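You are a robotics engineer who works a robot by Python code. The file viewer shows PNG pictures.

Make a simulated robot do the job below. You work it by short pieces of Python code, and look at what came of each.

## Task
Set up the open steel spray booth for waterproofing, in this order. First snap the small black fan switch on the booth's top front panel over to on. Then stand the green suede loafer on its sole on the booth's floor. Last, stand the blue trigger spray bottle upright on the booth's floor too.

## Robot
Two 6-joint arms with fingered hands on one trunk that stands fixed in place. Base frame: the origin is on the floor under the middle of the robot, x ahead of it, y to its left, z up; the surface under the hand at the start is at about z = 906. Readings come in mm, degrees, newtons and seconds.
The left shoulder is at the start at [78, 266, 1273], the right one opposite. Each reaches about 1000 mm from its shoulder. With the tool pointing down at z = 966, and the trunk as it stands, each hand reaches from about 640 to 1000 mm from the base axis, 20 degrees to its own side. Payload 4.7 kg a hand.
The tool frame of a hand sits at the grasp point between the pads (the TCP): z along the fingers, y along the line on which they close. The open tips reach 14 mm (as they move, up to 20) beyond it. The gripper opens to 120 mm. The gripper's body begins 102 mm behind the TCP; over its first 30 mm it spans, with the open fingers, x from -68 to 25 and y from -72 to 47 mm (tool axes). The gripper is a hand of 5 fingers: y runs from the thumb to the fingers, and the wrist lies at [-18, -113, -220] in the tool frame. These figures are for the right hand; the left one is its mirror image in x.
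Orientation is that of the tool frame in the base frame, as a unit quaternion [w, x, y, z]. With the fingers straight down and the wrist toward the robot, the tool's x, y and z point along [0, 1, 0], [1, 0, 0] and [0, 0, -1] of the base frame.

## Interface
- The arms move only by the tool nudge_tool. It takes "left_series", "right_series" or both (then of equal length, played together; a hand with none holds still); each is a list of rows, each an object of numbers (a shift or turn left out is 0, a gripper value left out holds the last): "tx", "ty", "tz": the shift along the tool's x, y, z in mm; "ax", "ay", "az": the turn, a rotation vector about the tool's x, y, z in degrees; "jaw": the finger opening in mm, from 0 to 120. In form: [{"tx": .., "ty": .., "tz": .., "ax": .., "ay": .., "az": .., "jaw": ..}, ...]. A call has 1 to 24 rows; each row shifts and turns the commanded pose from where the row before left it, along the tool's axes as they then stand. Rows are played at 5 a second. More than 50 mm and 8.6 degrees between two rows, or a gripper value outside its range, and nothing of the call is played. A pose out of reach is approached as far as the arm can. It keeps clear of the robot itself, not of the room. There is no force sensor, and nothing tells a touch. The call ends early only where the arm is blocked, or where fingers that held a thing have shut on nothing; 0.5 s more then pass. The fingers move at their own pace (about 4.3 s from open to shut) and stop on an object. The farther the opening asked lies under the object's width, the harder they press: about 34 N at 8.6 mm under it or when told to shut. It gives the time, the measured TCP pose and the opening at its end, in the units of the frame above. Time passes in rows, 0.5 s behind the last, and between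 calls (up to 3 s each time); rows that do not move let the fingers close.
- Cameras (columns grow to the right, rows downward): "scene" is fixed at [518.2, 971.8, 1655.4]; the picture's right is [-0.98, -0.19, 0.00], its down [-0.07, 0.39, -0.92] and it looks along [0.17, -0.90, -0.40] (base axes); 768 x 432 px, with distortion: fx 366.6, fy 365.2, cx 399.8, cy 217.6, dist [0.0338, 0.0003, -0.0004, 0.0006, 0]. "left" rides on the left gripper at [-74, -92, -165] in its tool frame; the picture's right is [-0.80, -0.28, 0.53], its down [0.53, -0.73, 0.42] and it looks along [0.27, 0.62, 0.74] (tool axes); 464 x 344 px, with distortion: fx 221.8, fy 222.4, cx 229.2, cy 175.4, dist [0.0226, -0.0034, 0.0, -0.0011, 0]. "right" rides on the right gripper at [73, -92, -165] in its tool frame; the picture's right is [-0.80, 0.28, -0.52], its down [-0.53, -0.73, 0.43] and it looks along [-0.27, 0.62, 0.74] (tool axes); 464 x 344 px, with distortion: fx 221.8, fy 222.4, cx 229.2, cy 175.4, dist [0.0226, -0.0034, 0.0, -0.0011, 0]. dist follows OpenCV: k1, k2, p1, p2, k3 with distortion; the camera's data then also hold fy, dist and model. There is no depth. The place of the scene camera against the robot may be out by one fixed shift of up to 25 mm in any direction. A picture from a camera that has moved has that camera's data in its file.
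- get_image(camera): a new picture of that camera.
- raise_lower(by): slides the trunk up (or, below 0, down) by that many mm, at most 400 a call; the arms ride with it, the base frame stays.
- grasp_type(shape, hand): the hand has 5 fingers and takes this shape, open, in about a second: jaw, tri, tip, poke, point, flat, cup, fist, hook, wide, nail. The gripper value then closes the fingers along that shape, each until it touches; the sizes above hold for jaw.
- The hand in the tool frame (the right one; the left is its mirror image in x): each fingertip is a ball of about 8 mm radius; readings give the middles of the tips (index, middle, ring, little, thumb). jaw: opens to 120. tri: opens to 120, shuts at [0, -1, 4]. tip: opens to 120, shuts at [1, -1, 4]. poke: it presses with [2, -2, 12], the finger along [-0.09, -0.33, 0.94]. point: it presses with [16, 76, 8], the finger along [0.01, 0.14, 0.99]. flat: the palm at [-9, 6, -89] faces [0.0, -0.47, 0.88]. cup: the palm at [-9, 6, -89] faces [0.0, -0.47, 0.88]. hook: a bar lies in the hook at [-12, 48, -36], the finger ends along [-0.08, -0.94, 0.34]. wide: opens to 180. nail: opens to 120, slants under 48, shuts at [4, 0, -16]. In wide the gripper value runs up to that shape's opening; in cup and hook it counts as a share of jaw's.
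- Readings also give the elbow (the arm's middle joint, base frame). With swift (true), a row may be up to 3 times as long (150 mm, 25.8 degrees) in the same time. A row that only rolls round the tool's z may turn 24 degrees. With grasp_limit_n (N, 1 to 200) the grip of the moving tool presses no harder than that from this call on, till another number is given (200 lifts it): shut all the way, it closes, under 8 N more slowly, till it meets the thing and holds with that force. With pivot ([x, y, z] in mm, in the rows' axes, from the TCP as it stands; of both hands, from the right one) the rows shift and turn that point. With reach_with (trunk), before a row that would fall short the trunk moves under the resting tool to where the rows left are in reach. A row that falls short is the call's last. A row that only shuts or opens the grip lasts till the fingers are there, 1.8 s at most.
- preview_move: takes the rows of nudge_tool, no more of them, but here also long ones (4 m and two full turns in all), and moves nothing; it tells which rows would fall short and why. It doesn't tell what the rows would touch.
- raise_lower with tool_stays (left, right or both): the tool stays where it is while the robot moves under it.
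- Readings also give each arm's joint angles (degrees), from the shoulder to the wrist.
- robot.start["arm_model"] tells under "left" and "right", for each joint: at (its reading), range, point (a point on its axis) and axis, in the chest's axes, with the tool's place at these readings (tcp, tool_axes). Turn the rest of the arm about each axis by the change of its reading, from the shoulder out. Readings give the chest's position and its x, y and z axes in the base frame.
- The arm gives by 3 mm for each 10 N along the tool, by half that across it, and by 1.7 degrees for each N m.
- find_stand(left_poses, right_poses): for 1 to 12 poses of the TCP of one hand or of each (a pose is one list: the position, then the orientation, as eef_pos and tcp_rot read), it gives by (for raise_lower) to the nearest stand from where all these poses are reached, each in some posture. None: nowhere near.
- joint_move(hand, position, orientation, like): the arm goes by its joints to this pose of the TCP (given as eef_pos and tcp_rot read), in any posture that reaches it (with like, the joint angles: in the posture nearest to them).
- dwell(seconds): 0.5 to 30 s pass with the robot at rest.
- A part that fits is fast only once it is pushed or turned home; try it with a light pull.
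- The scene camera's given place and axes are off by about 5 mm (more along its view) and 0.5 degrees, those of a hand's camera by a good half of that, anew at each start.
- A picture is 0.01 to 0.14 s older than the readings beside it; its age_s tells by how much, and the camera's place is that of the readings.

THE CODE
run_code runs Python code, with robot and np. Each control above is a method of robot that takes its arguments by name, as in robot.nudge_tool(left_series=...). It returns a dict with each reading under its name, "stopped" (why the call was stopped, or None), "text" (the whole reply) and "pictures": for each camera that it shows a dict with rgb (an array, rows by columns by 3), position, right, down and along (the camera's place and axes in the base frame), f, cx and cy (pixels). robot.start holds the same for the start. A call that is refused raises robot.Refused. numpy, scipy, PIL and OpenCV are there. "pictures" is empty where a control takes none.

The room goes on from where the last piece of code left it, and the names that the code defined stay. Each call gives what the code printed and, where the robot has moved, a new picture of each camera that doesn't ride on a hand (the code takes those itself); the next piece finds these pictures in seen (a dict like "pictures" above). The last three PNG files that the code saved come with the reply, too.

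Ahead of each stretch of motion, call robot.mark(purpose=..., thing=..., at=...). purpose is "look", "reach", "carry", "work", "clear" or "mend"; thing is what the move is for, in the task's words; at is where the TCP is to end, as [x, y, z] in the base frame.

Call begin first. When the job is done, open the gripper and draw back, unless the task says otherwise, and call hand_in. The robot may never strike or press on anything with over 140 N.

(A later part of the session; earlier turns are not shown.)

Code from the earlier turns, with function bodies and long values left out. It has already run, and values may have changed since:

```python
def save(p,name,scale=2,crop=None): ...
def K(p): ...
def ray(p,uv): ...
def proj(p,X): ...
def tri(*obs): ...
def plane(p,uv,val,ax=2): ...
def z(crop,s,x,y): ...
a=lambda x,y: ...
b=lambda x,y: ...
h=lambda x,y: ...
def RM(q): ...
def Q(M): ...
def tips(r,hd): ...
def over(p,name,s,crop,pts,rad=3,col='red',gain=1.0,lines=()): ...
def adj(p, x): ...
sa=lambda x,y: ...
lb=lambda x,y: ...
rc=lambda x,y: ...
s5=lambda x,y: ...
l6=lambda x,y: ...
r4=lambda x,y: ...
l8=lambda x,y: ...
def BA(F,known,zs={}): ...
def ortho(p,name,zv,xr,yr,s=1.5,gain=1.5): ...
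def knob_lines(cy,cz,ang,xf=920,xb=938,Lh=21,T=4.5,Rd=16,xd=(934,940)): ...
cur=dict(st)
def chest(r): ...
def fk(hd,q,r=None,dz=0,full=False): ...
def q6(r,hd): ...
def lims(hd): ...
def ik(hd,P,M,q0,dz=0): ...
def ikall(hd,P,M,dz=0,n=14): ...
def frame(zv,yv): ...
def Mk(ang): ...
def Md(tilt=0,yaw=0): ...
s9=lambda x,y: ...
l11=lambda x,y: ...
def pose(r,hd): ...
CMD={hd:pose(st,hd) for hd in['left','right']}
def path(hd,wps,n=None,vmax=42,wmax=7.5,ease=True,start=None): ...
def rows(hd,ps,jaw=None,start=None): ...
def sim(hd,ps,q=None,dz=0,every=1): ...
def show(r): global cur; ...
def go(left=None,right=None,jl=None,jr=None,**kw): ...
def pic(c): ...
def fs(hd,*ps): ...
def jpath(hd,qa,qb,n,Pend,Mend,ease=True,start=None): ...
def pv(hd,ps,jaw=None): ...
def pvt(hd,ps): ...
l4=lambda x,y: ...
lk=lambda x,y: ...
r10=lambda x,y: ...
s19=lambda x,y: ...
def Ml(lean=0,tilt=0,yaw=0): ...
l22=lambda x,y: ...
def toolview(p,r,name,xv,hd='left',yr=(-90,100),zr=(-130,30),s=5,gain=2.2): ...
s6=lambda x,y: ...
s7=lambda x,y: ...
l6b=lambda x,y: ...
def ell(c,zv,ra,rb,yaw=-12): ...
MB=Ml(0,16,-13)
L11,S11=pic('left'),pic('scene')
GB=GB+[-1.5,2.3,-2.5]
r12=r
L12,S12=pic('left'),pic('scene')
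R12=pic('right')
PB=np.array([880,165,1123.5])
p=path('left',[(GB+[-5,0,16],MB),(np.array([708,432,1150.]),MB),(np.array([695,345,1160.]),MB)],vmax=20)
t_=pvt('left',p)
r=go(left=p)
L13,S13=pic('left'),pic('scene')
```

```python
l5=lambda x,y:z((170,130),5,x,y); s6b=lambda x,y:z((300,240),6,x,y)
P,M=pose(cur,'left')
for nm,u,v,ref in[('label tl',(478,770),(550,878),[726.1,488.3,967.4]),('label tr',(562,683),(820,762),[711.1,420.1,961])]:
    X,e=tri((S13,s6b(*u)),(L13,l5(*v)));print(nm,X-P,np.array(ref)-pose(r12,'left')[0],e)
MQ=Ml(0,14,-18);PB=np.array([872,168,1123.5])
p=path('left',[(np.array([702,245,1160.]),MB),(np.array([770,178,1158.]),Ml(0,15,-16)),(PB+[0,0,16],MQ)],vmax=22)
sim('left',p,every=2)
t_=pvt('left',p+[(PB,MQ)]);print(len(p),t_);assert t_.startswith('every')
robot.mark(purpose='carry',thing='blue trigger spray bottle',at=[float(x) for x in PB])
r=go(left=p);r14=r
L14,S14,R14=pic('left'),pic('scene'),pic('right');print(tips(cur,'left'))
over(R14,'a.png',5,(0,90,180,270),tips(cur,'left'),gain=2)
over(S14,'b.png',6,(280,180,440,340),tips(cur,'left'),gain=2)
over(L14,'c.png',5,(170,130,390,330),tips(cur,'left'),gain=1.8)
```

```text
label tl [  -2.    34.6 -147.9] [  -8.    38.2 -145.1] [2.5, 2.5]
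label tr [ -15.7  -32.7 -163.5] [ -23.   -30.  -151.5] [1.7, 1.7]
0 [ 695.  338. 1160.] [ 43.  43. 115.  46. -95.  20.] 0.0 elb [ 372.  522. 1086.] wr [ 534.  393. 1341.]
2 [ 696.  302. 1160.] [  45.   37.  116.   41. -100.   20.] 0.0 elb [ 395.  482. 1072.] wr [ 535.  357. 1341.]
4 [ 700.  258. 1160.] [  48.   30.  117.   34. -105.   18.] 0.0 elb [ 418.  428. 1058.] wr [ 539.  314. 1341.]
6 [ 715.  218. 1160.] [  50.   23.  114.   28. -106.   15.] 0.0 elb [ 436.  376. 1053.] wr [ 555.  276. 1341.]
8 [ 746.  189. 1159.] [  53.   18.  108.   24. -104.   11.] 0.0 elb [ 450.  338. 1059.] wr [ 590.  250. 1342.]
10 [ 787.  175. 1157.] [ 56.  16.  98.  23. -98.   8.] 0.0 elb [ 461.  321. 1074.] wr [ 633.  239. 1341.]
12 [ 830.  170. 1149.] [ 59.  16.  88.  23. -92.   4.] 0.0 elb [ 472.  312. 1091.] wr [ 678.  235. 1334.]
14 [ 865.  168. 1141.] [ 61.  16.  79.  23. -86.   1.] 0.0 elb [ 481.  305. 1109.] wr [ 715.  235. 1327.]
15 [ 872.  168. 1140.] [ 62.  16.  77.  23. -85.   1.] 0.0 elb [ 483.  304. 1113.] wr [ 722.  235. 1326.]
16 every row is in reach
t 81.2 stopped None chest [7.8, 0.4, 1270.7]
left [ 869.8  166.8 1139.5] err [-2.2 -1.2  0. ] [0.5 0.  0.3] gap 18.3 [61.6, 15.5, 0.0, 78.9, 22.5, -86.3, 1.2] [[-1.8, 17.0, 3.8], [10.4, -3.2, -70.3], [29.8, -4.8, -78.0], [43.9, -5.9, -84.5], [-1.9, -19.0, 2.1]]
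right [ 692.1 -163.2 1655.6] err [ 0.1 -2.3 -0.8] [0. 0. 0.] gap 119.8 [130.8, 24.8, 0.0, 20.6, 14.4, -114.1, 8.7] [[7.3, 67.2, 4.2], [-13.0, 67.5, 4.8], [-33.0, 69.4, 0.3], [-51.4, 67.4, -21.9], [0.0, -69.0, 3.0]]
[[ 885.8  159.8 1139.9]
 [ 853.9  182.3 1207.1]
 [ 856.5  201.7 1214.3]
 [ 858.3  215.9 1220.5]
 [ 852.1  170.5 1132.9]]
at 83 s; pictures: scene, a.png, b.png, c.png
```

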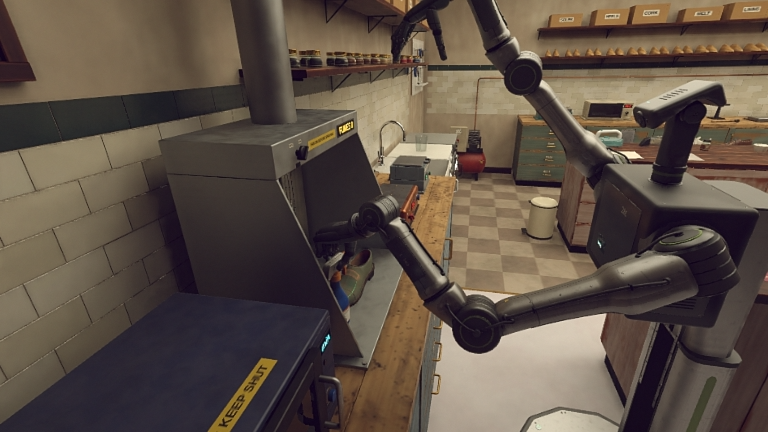

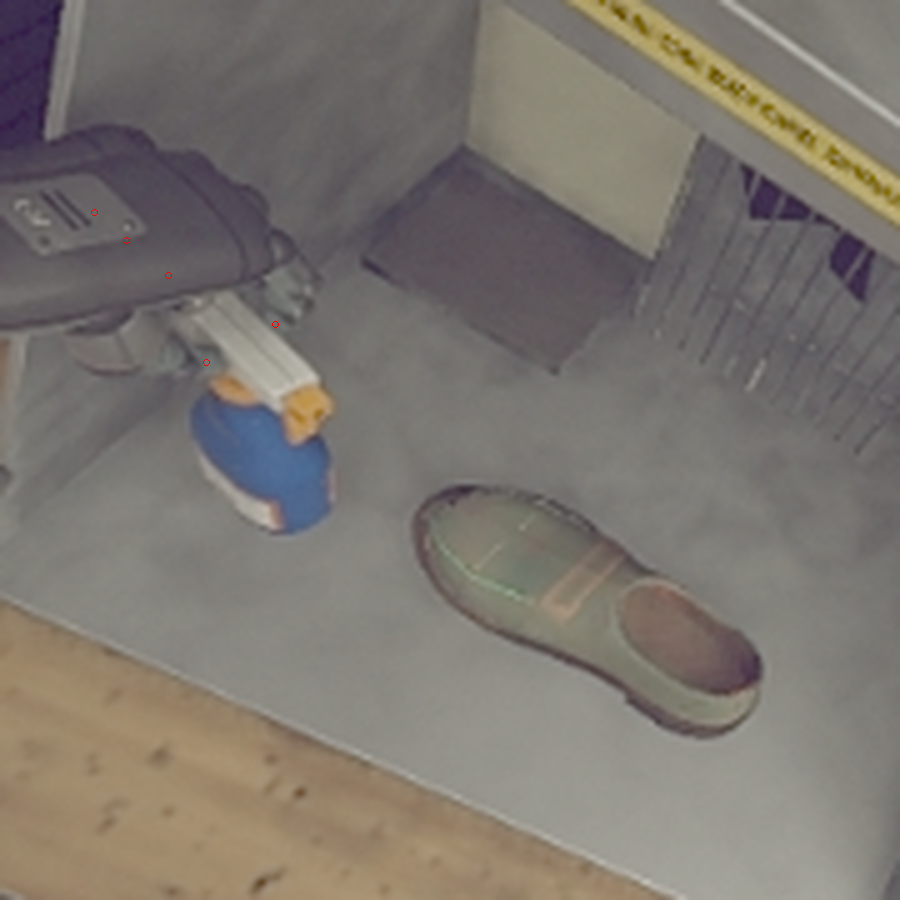

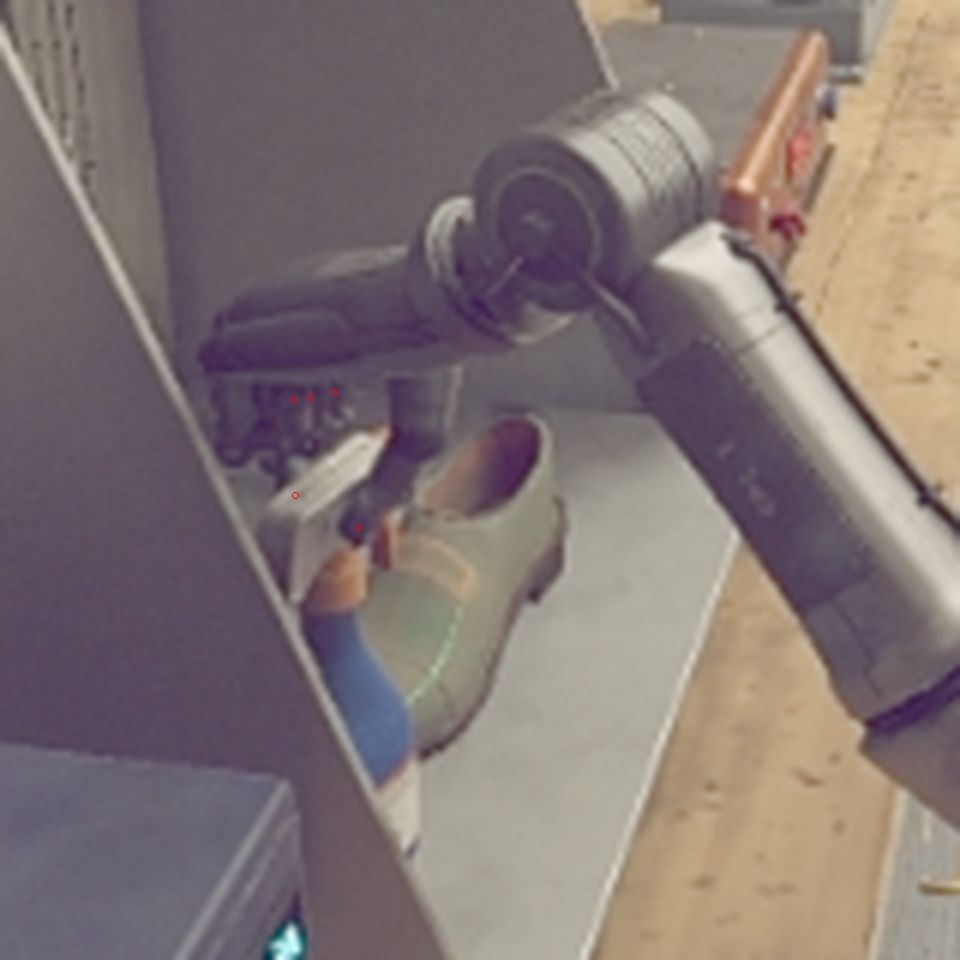

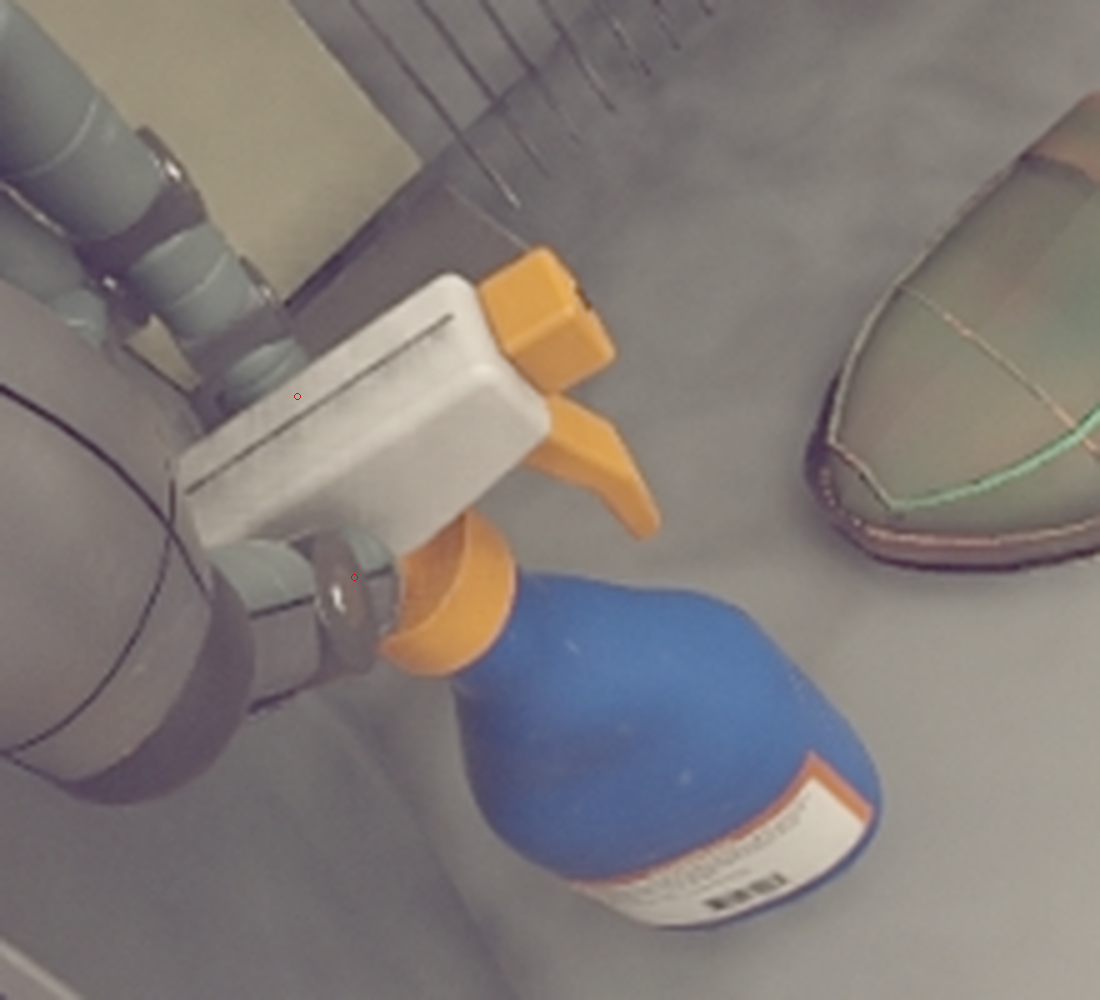

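```python
bc=(869.5,165)
ls=[ell(bc,1076+27,15,15),ell(bc,1060+27,15,15),ell(bc,975+27,43,27,-19),ell(bc,910+27,43,27,-19)]
over(L14,'c.png',5,(170,130,390,330),[],gain=1.8,lines=ls)
over(R14,'a.png',12,(20,135,90,205),[],gain=2,lines=ls)
over(S14,'b.png',10,(305,240,375,335),[],gain=2,lines=ls)
```

```text
at 83 s; pictures: c.png, a.png, b.png
```

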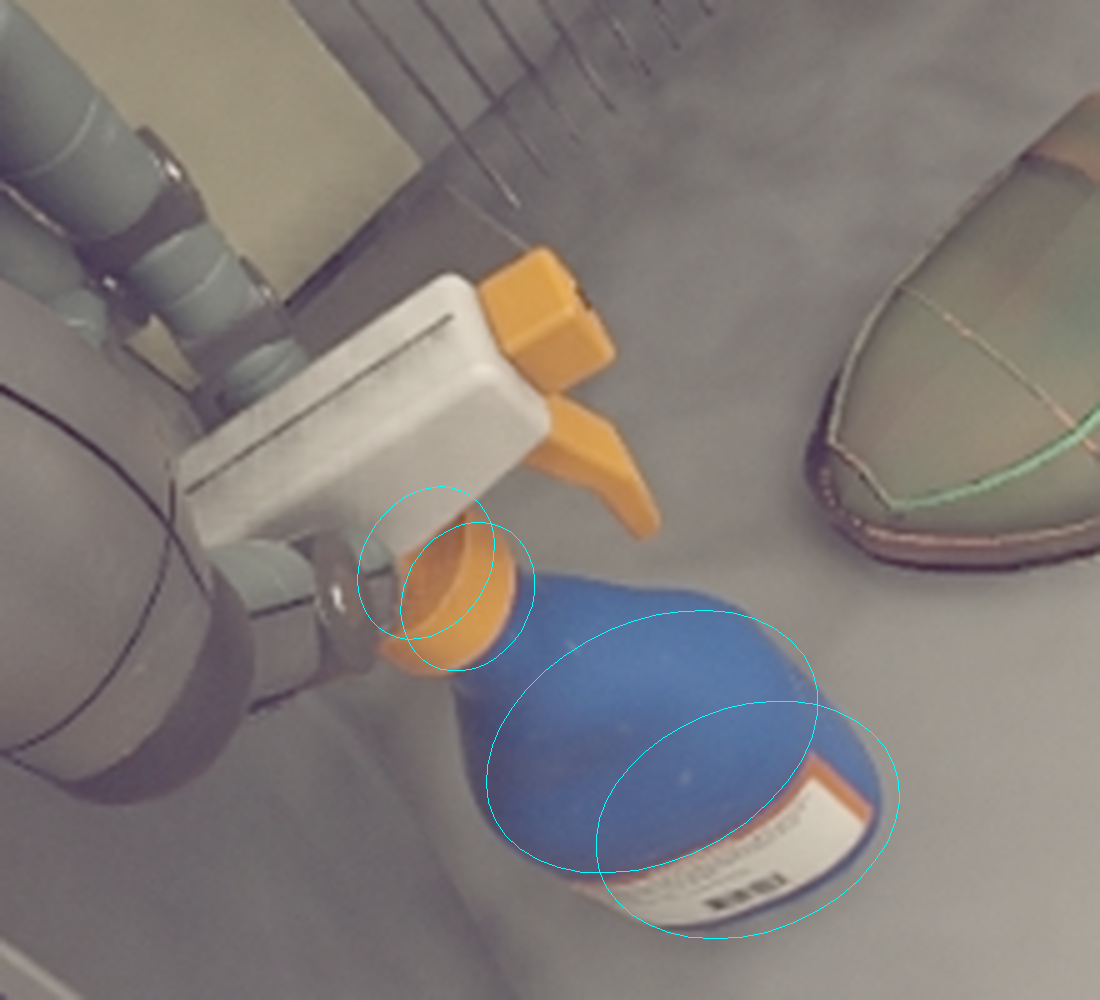

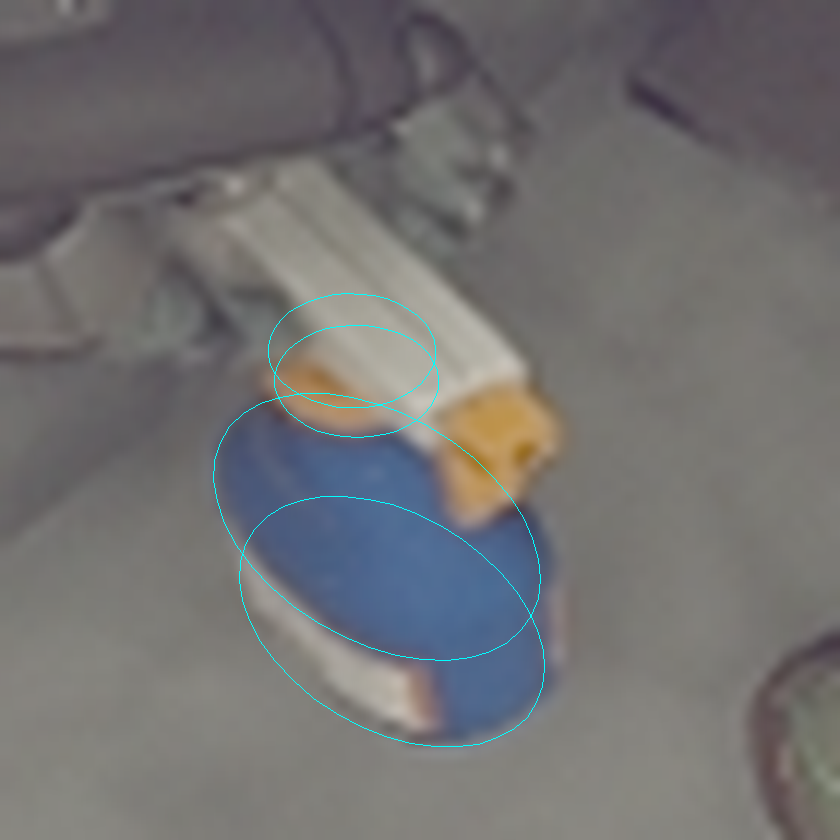

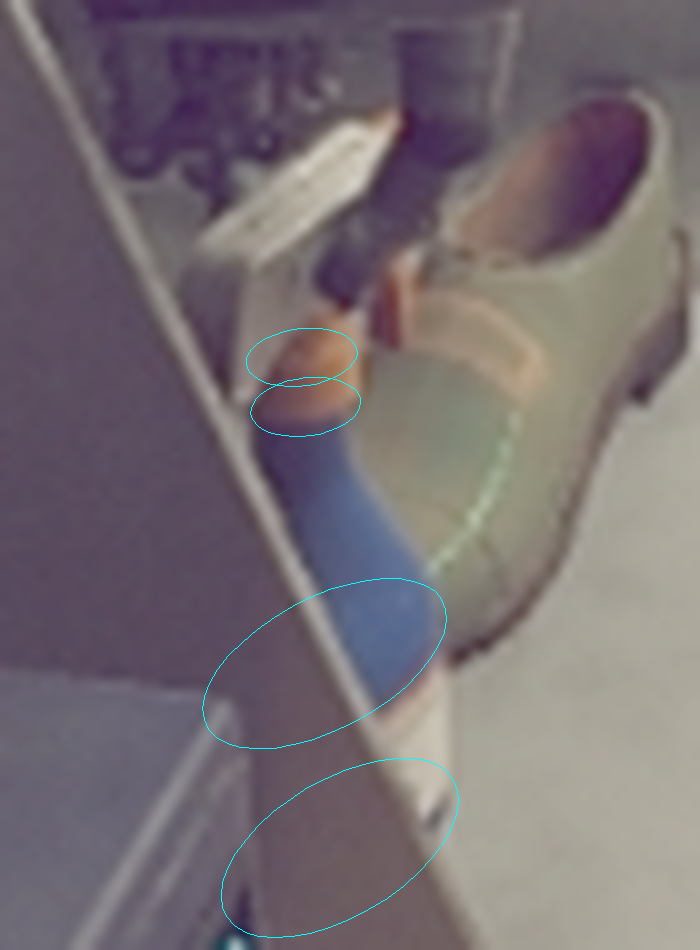

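```python
MQ=Ml(0,12.8,-18);PB=np.array([873,168,1123.])
p=path('left',[(PB,MQ)],n=5)
robot.mark(purpose='carry',thing='blue trigger spray bottle',at=[float(x) for x in PB])
r=go(left=p)
L15,R15=pic('left'),pic('right');print(tips(cur,'left'))
bc=(871,166)
ls=[ell(bc,1076+12,15,15),ell(bc,1060+12,15,15),ell(bc,975+12,43,27,-19),ell(bc,910+12,43,27,-19)]
over(L15,'c.png',5,(170,130,390,330),[],gain=1.8,lines=ls)
over(R15,'a.png',12,(20,135,90,205),[],gain=2,lines=ls)
```

```text
t 84.3 stopped None chest [7.7, 0.5, 1270.7]
left [ 871.9  168.6 1124.3] err [-1.1  0.6  1.3] [ 0.3 -0.4  0.2] gap 18.4 [60.7, 15.1, 0.0, 78.3, 22.1, -85.6, 0.7] [[-1.8, 17.0, 3.8], [10.4, -3.2, -70.3], [29.8, -4.8, -78.0], [43.9, -5.9, -84.5], [-1.9, -19.0, 2.1]]
right [ 692.  -163.1 1655.6] err [ 0.  -2.2 -0.8] [0. 0. 0.] gap 119.8 [130.8, 24.8, 0.0, 20.6, 14.4, -114.1, 8.7] [[7.3, 67.2, 4.2], [-13.0, 67.5, 4.8], [-33.0, 69.4, 0.3], [-51.4, 67.4, -21.9], [0.0, -69.0, 3.0]]
[[ 887.9  161.6 1124.4]
 [ 856.8  183.9 1192.1]
 [ 859.6  203.3 1199.4]
 [ 861.5  217.5 1205.6]
 [ 854.2  172.3 1117.9]]
at 85 s; pictures: scene, c.png, a.png
```

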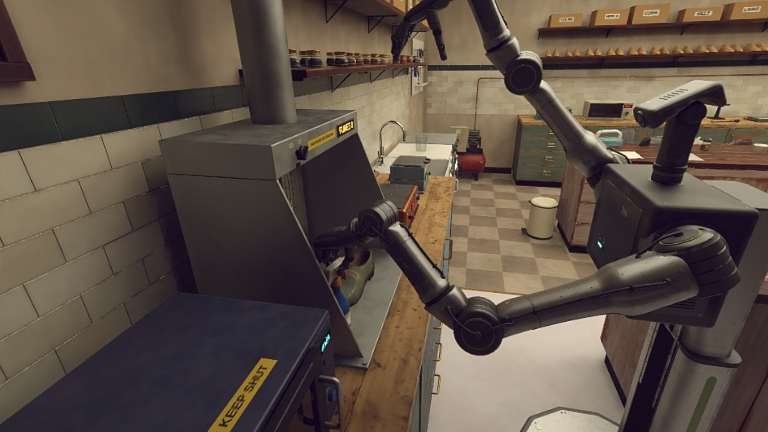

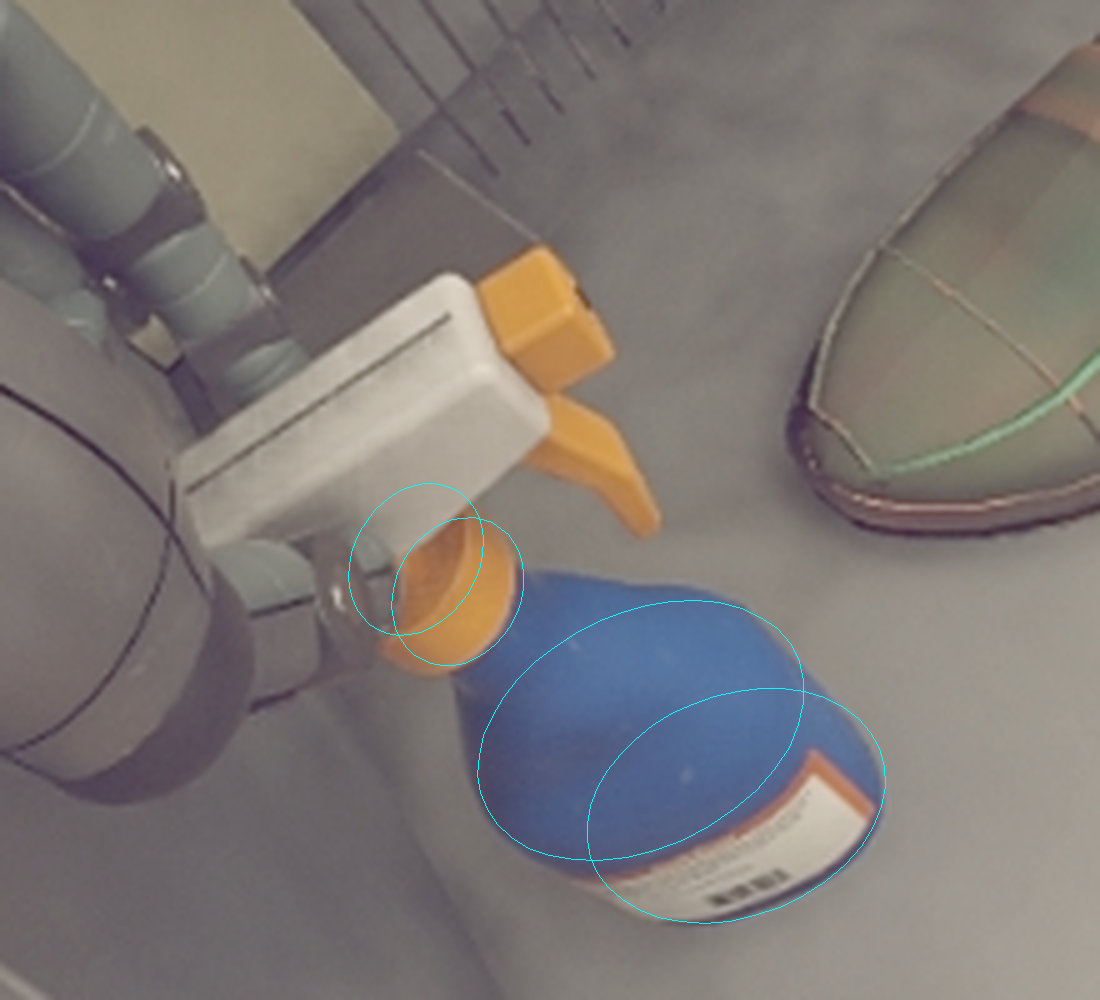

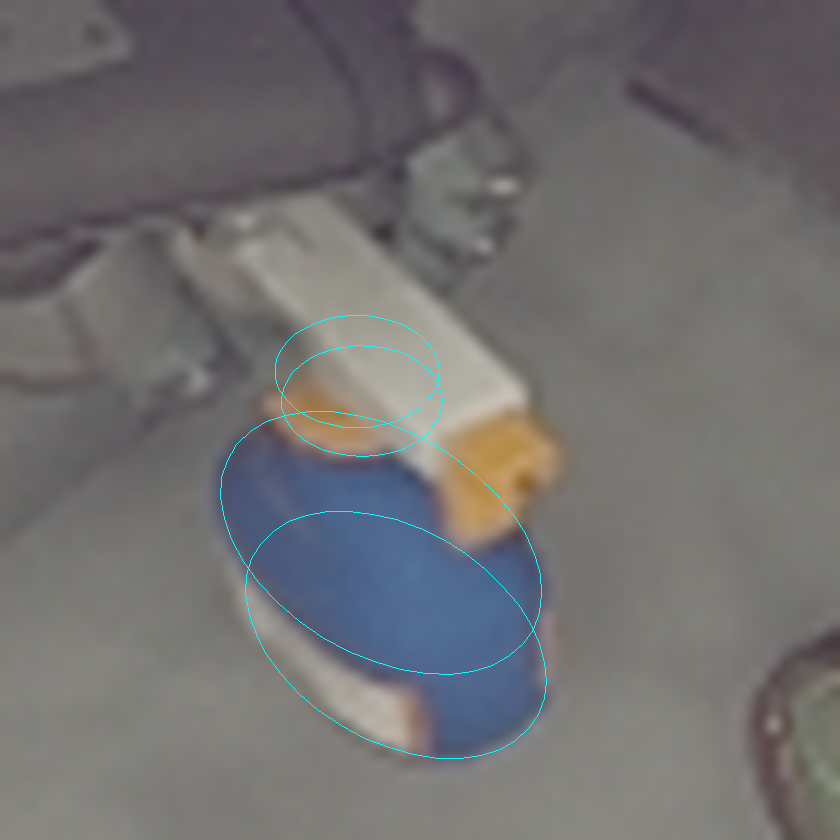

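```python
end=np.array([690,215,1235.])
p=path('left',[(PB+[-6,0,55],MQ),(end,Ml(0,28,-15))],vmax=35)
sim('left',p,every=2)
t_=pvt('left',p);print(len(p),t_);assert t_.startswith('every')
robot.mark(purpose='clear',thing='blue trigger spray bottle',at=[float(x) for x in end])
r=go(left=[CMD['left']]+p,jl=[52]+[110]*len(p))
L16,S16,R16=pic('left'),pic('scene'),pic('right')
over(R16,'a.png',3.2,(0,20,300,320),[],gain=1.8,lines=knob_lines(149.7,1438.7,45,xf=921.5,xb=942,Lh=18.5,T=2.5,Rd=16,xd=()))
over(S16,'b.png',3.2,(200,90,520,432),[],gain=1.8)
over(L16,'c.png',2.2,(0,0,464,344),[],gain=1.6)
```

```text
0 [ 873.  168. 1134.] [ 62.  16.  76.  23. -85.   1.] 0.0 elb [ 485.  303. 1113.] wr [ 727.  234. 1323.]
2 [ 863.  168. 1186.] [ 65.  17.  79.  24. -89.   3.] 0.0 elb [ 494.  307. 1139.] wr [ 713.  235. 1372.]
4 [ 812.  181. 1219.] [ 61.  20.  96.  25. -94.   9.] 0.0 elb [ 480.  335. 1113.] wr [ 641.  250. 1386.]
6 [ 751.  198. 1232.] [ 56.  23. 111.  28. -99.  15.] 0.0 elb [ 462.  368. 1092.] wr [ 569.  267. 1385.]
8 [ 700.  212. 1235.] [  52.   27.  122.   31. -103.   20.] 0.0 elb [ 444.  401. 1080.] wr [ 510.  282. 1378.]
9 [ 690.  215. 1235.] [  52.   28.  124.   31. -103.   22.] 0.0 elb [ 440.  408. 1078.] wr [ 498.  285. 1376.]
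10 every row is in reach
t 91.7 stopped None chest [7.3, 0.4, 1271.3]
left [ 688.5  214.3 1235.9] err [-1.5 -0.7  0.9] [ 0.2 -0.2  0.2] gap 110.0 [52.1, 27.4, 0.0, 125.0, 30.9, -103.9, 21.5] [[0.1, 63.3, 4.0], [11.0, -3.3, -56.8], [29.2, -7.9, -65.6], [43.7, -9.7, -73.1], [0.3, -64.7, 3.6]]
right [ 693.3 -163.  1655.6] err [ 1.3 -2.1 -0.8] [0. 0. 0.] gap 119.8 [130.8, 24.8, 0.0, 20.2, 14.4, -113.8, 8.7] [[7.3, 67.2, 4.2], [-13.0, 67.5, 4.8], [-33.0, 69.4, 0.3], [-51.4, 67.4, -21.9], [0.0, -69.0, 3.0]]
at 93 s; pictures: scene, a.png, b.png, c.png
```

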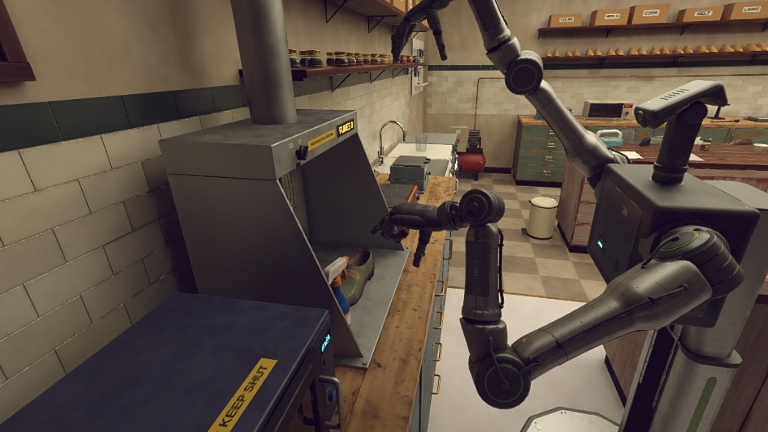

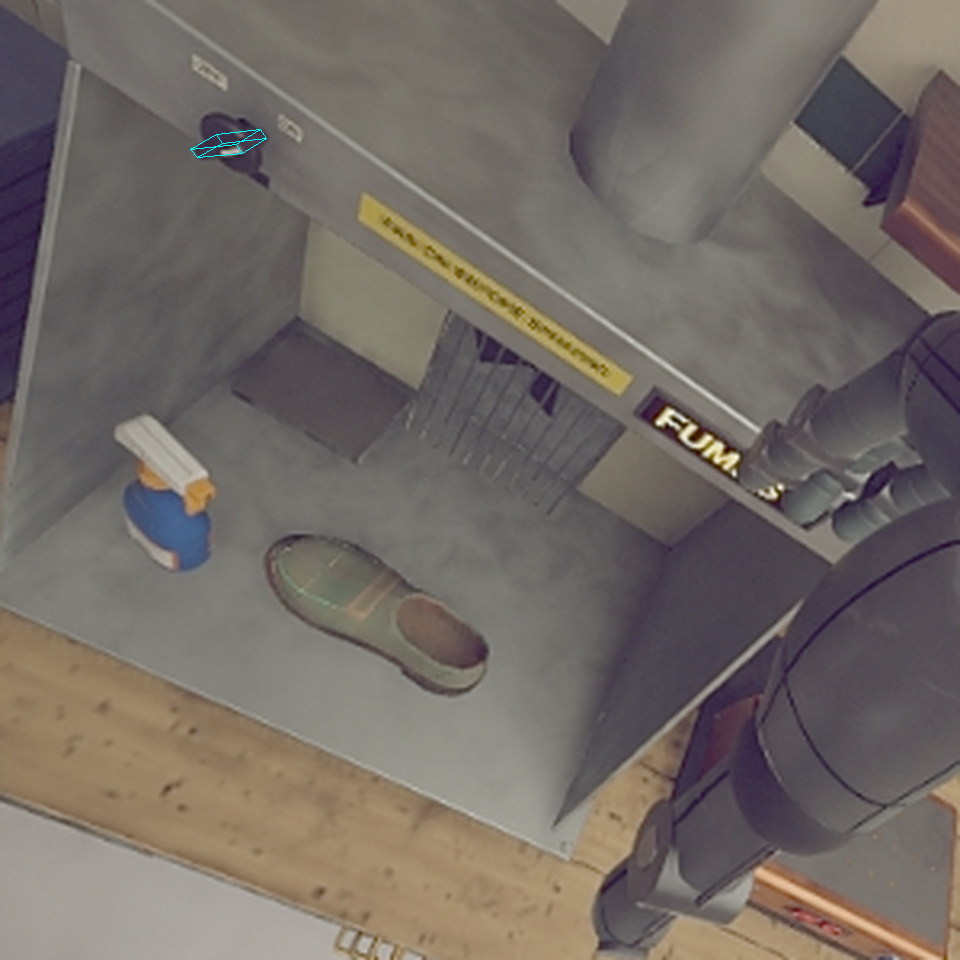

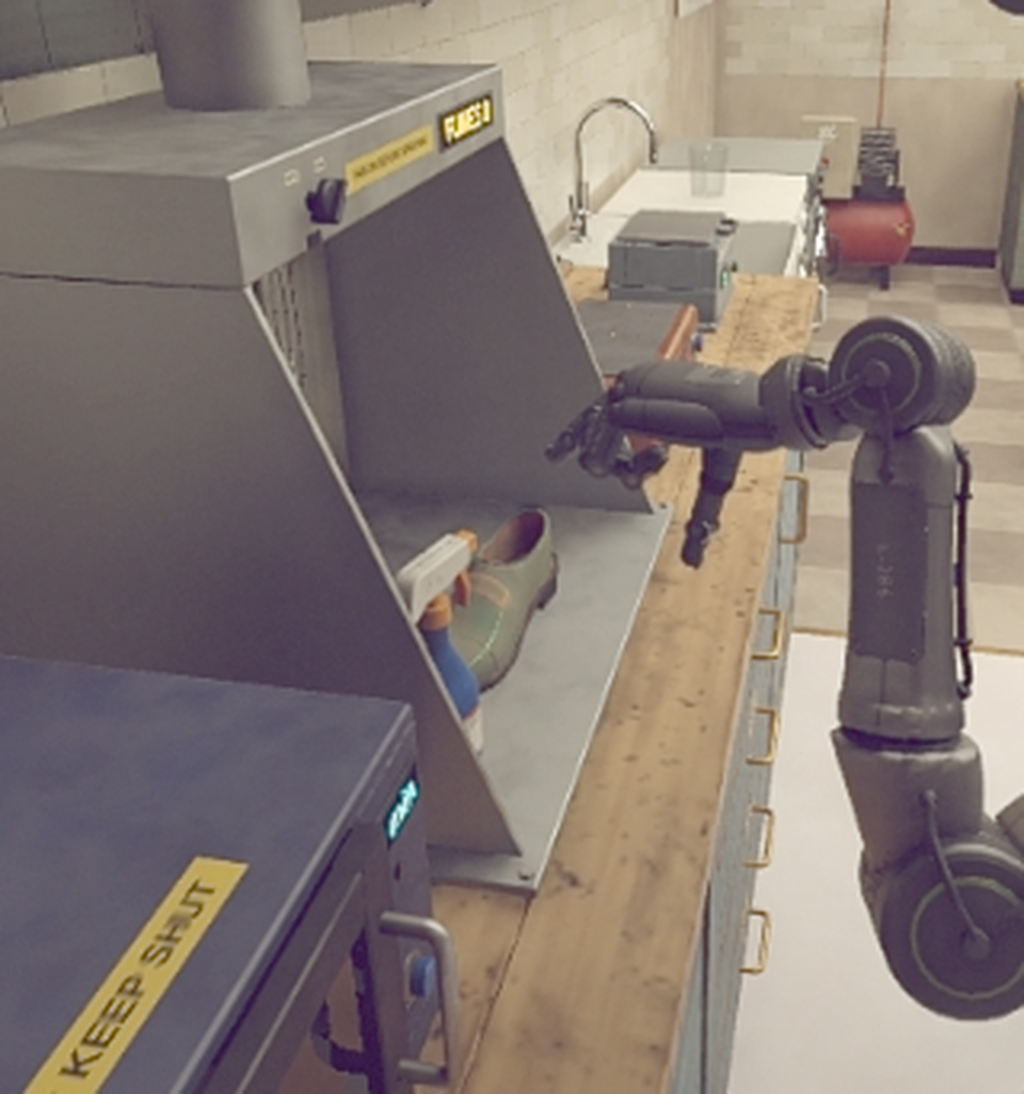

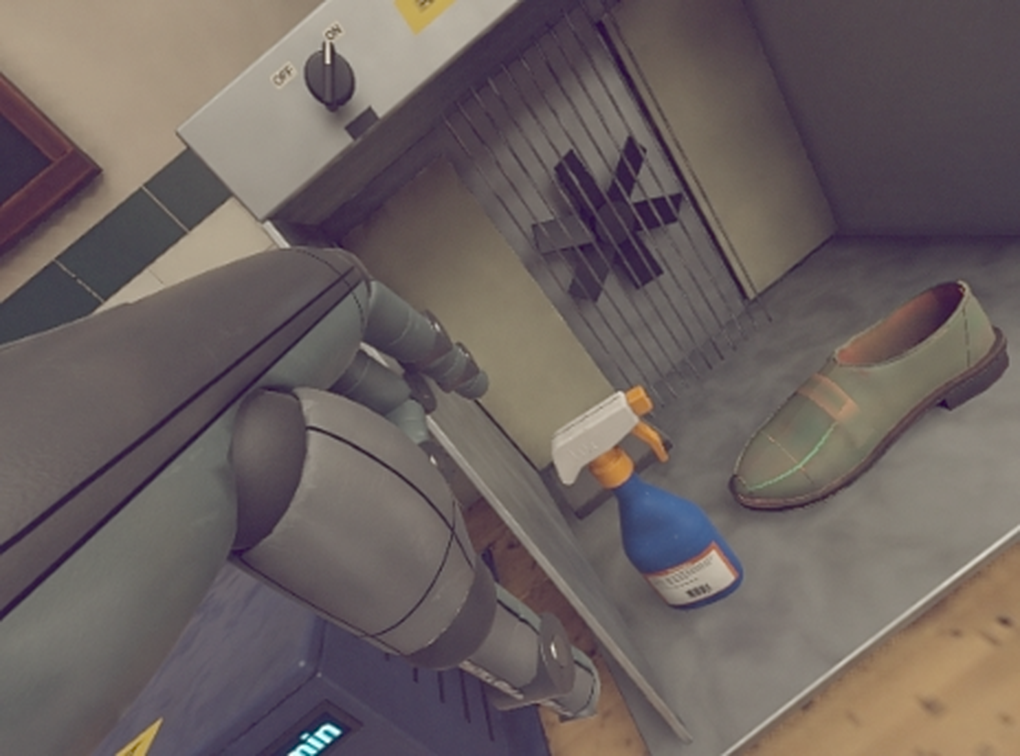

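Request:
hand_in()

```text
Handed in.
```

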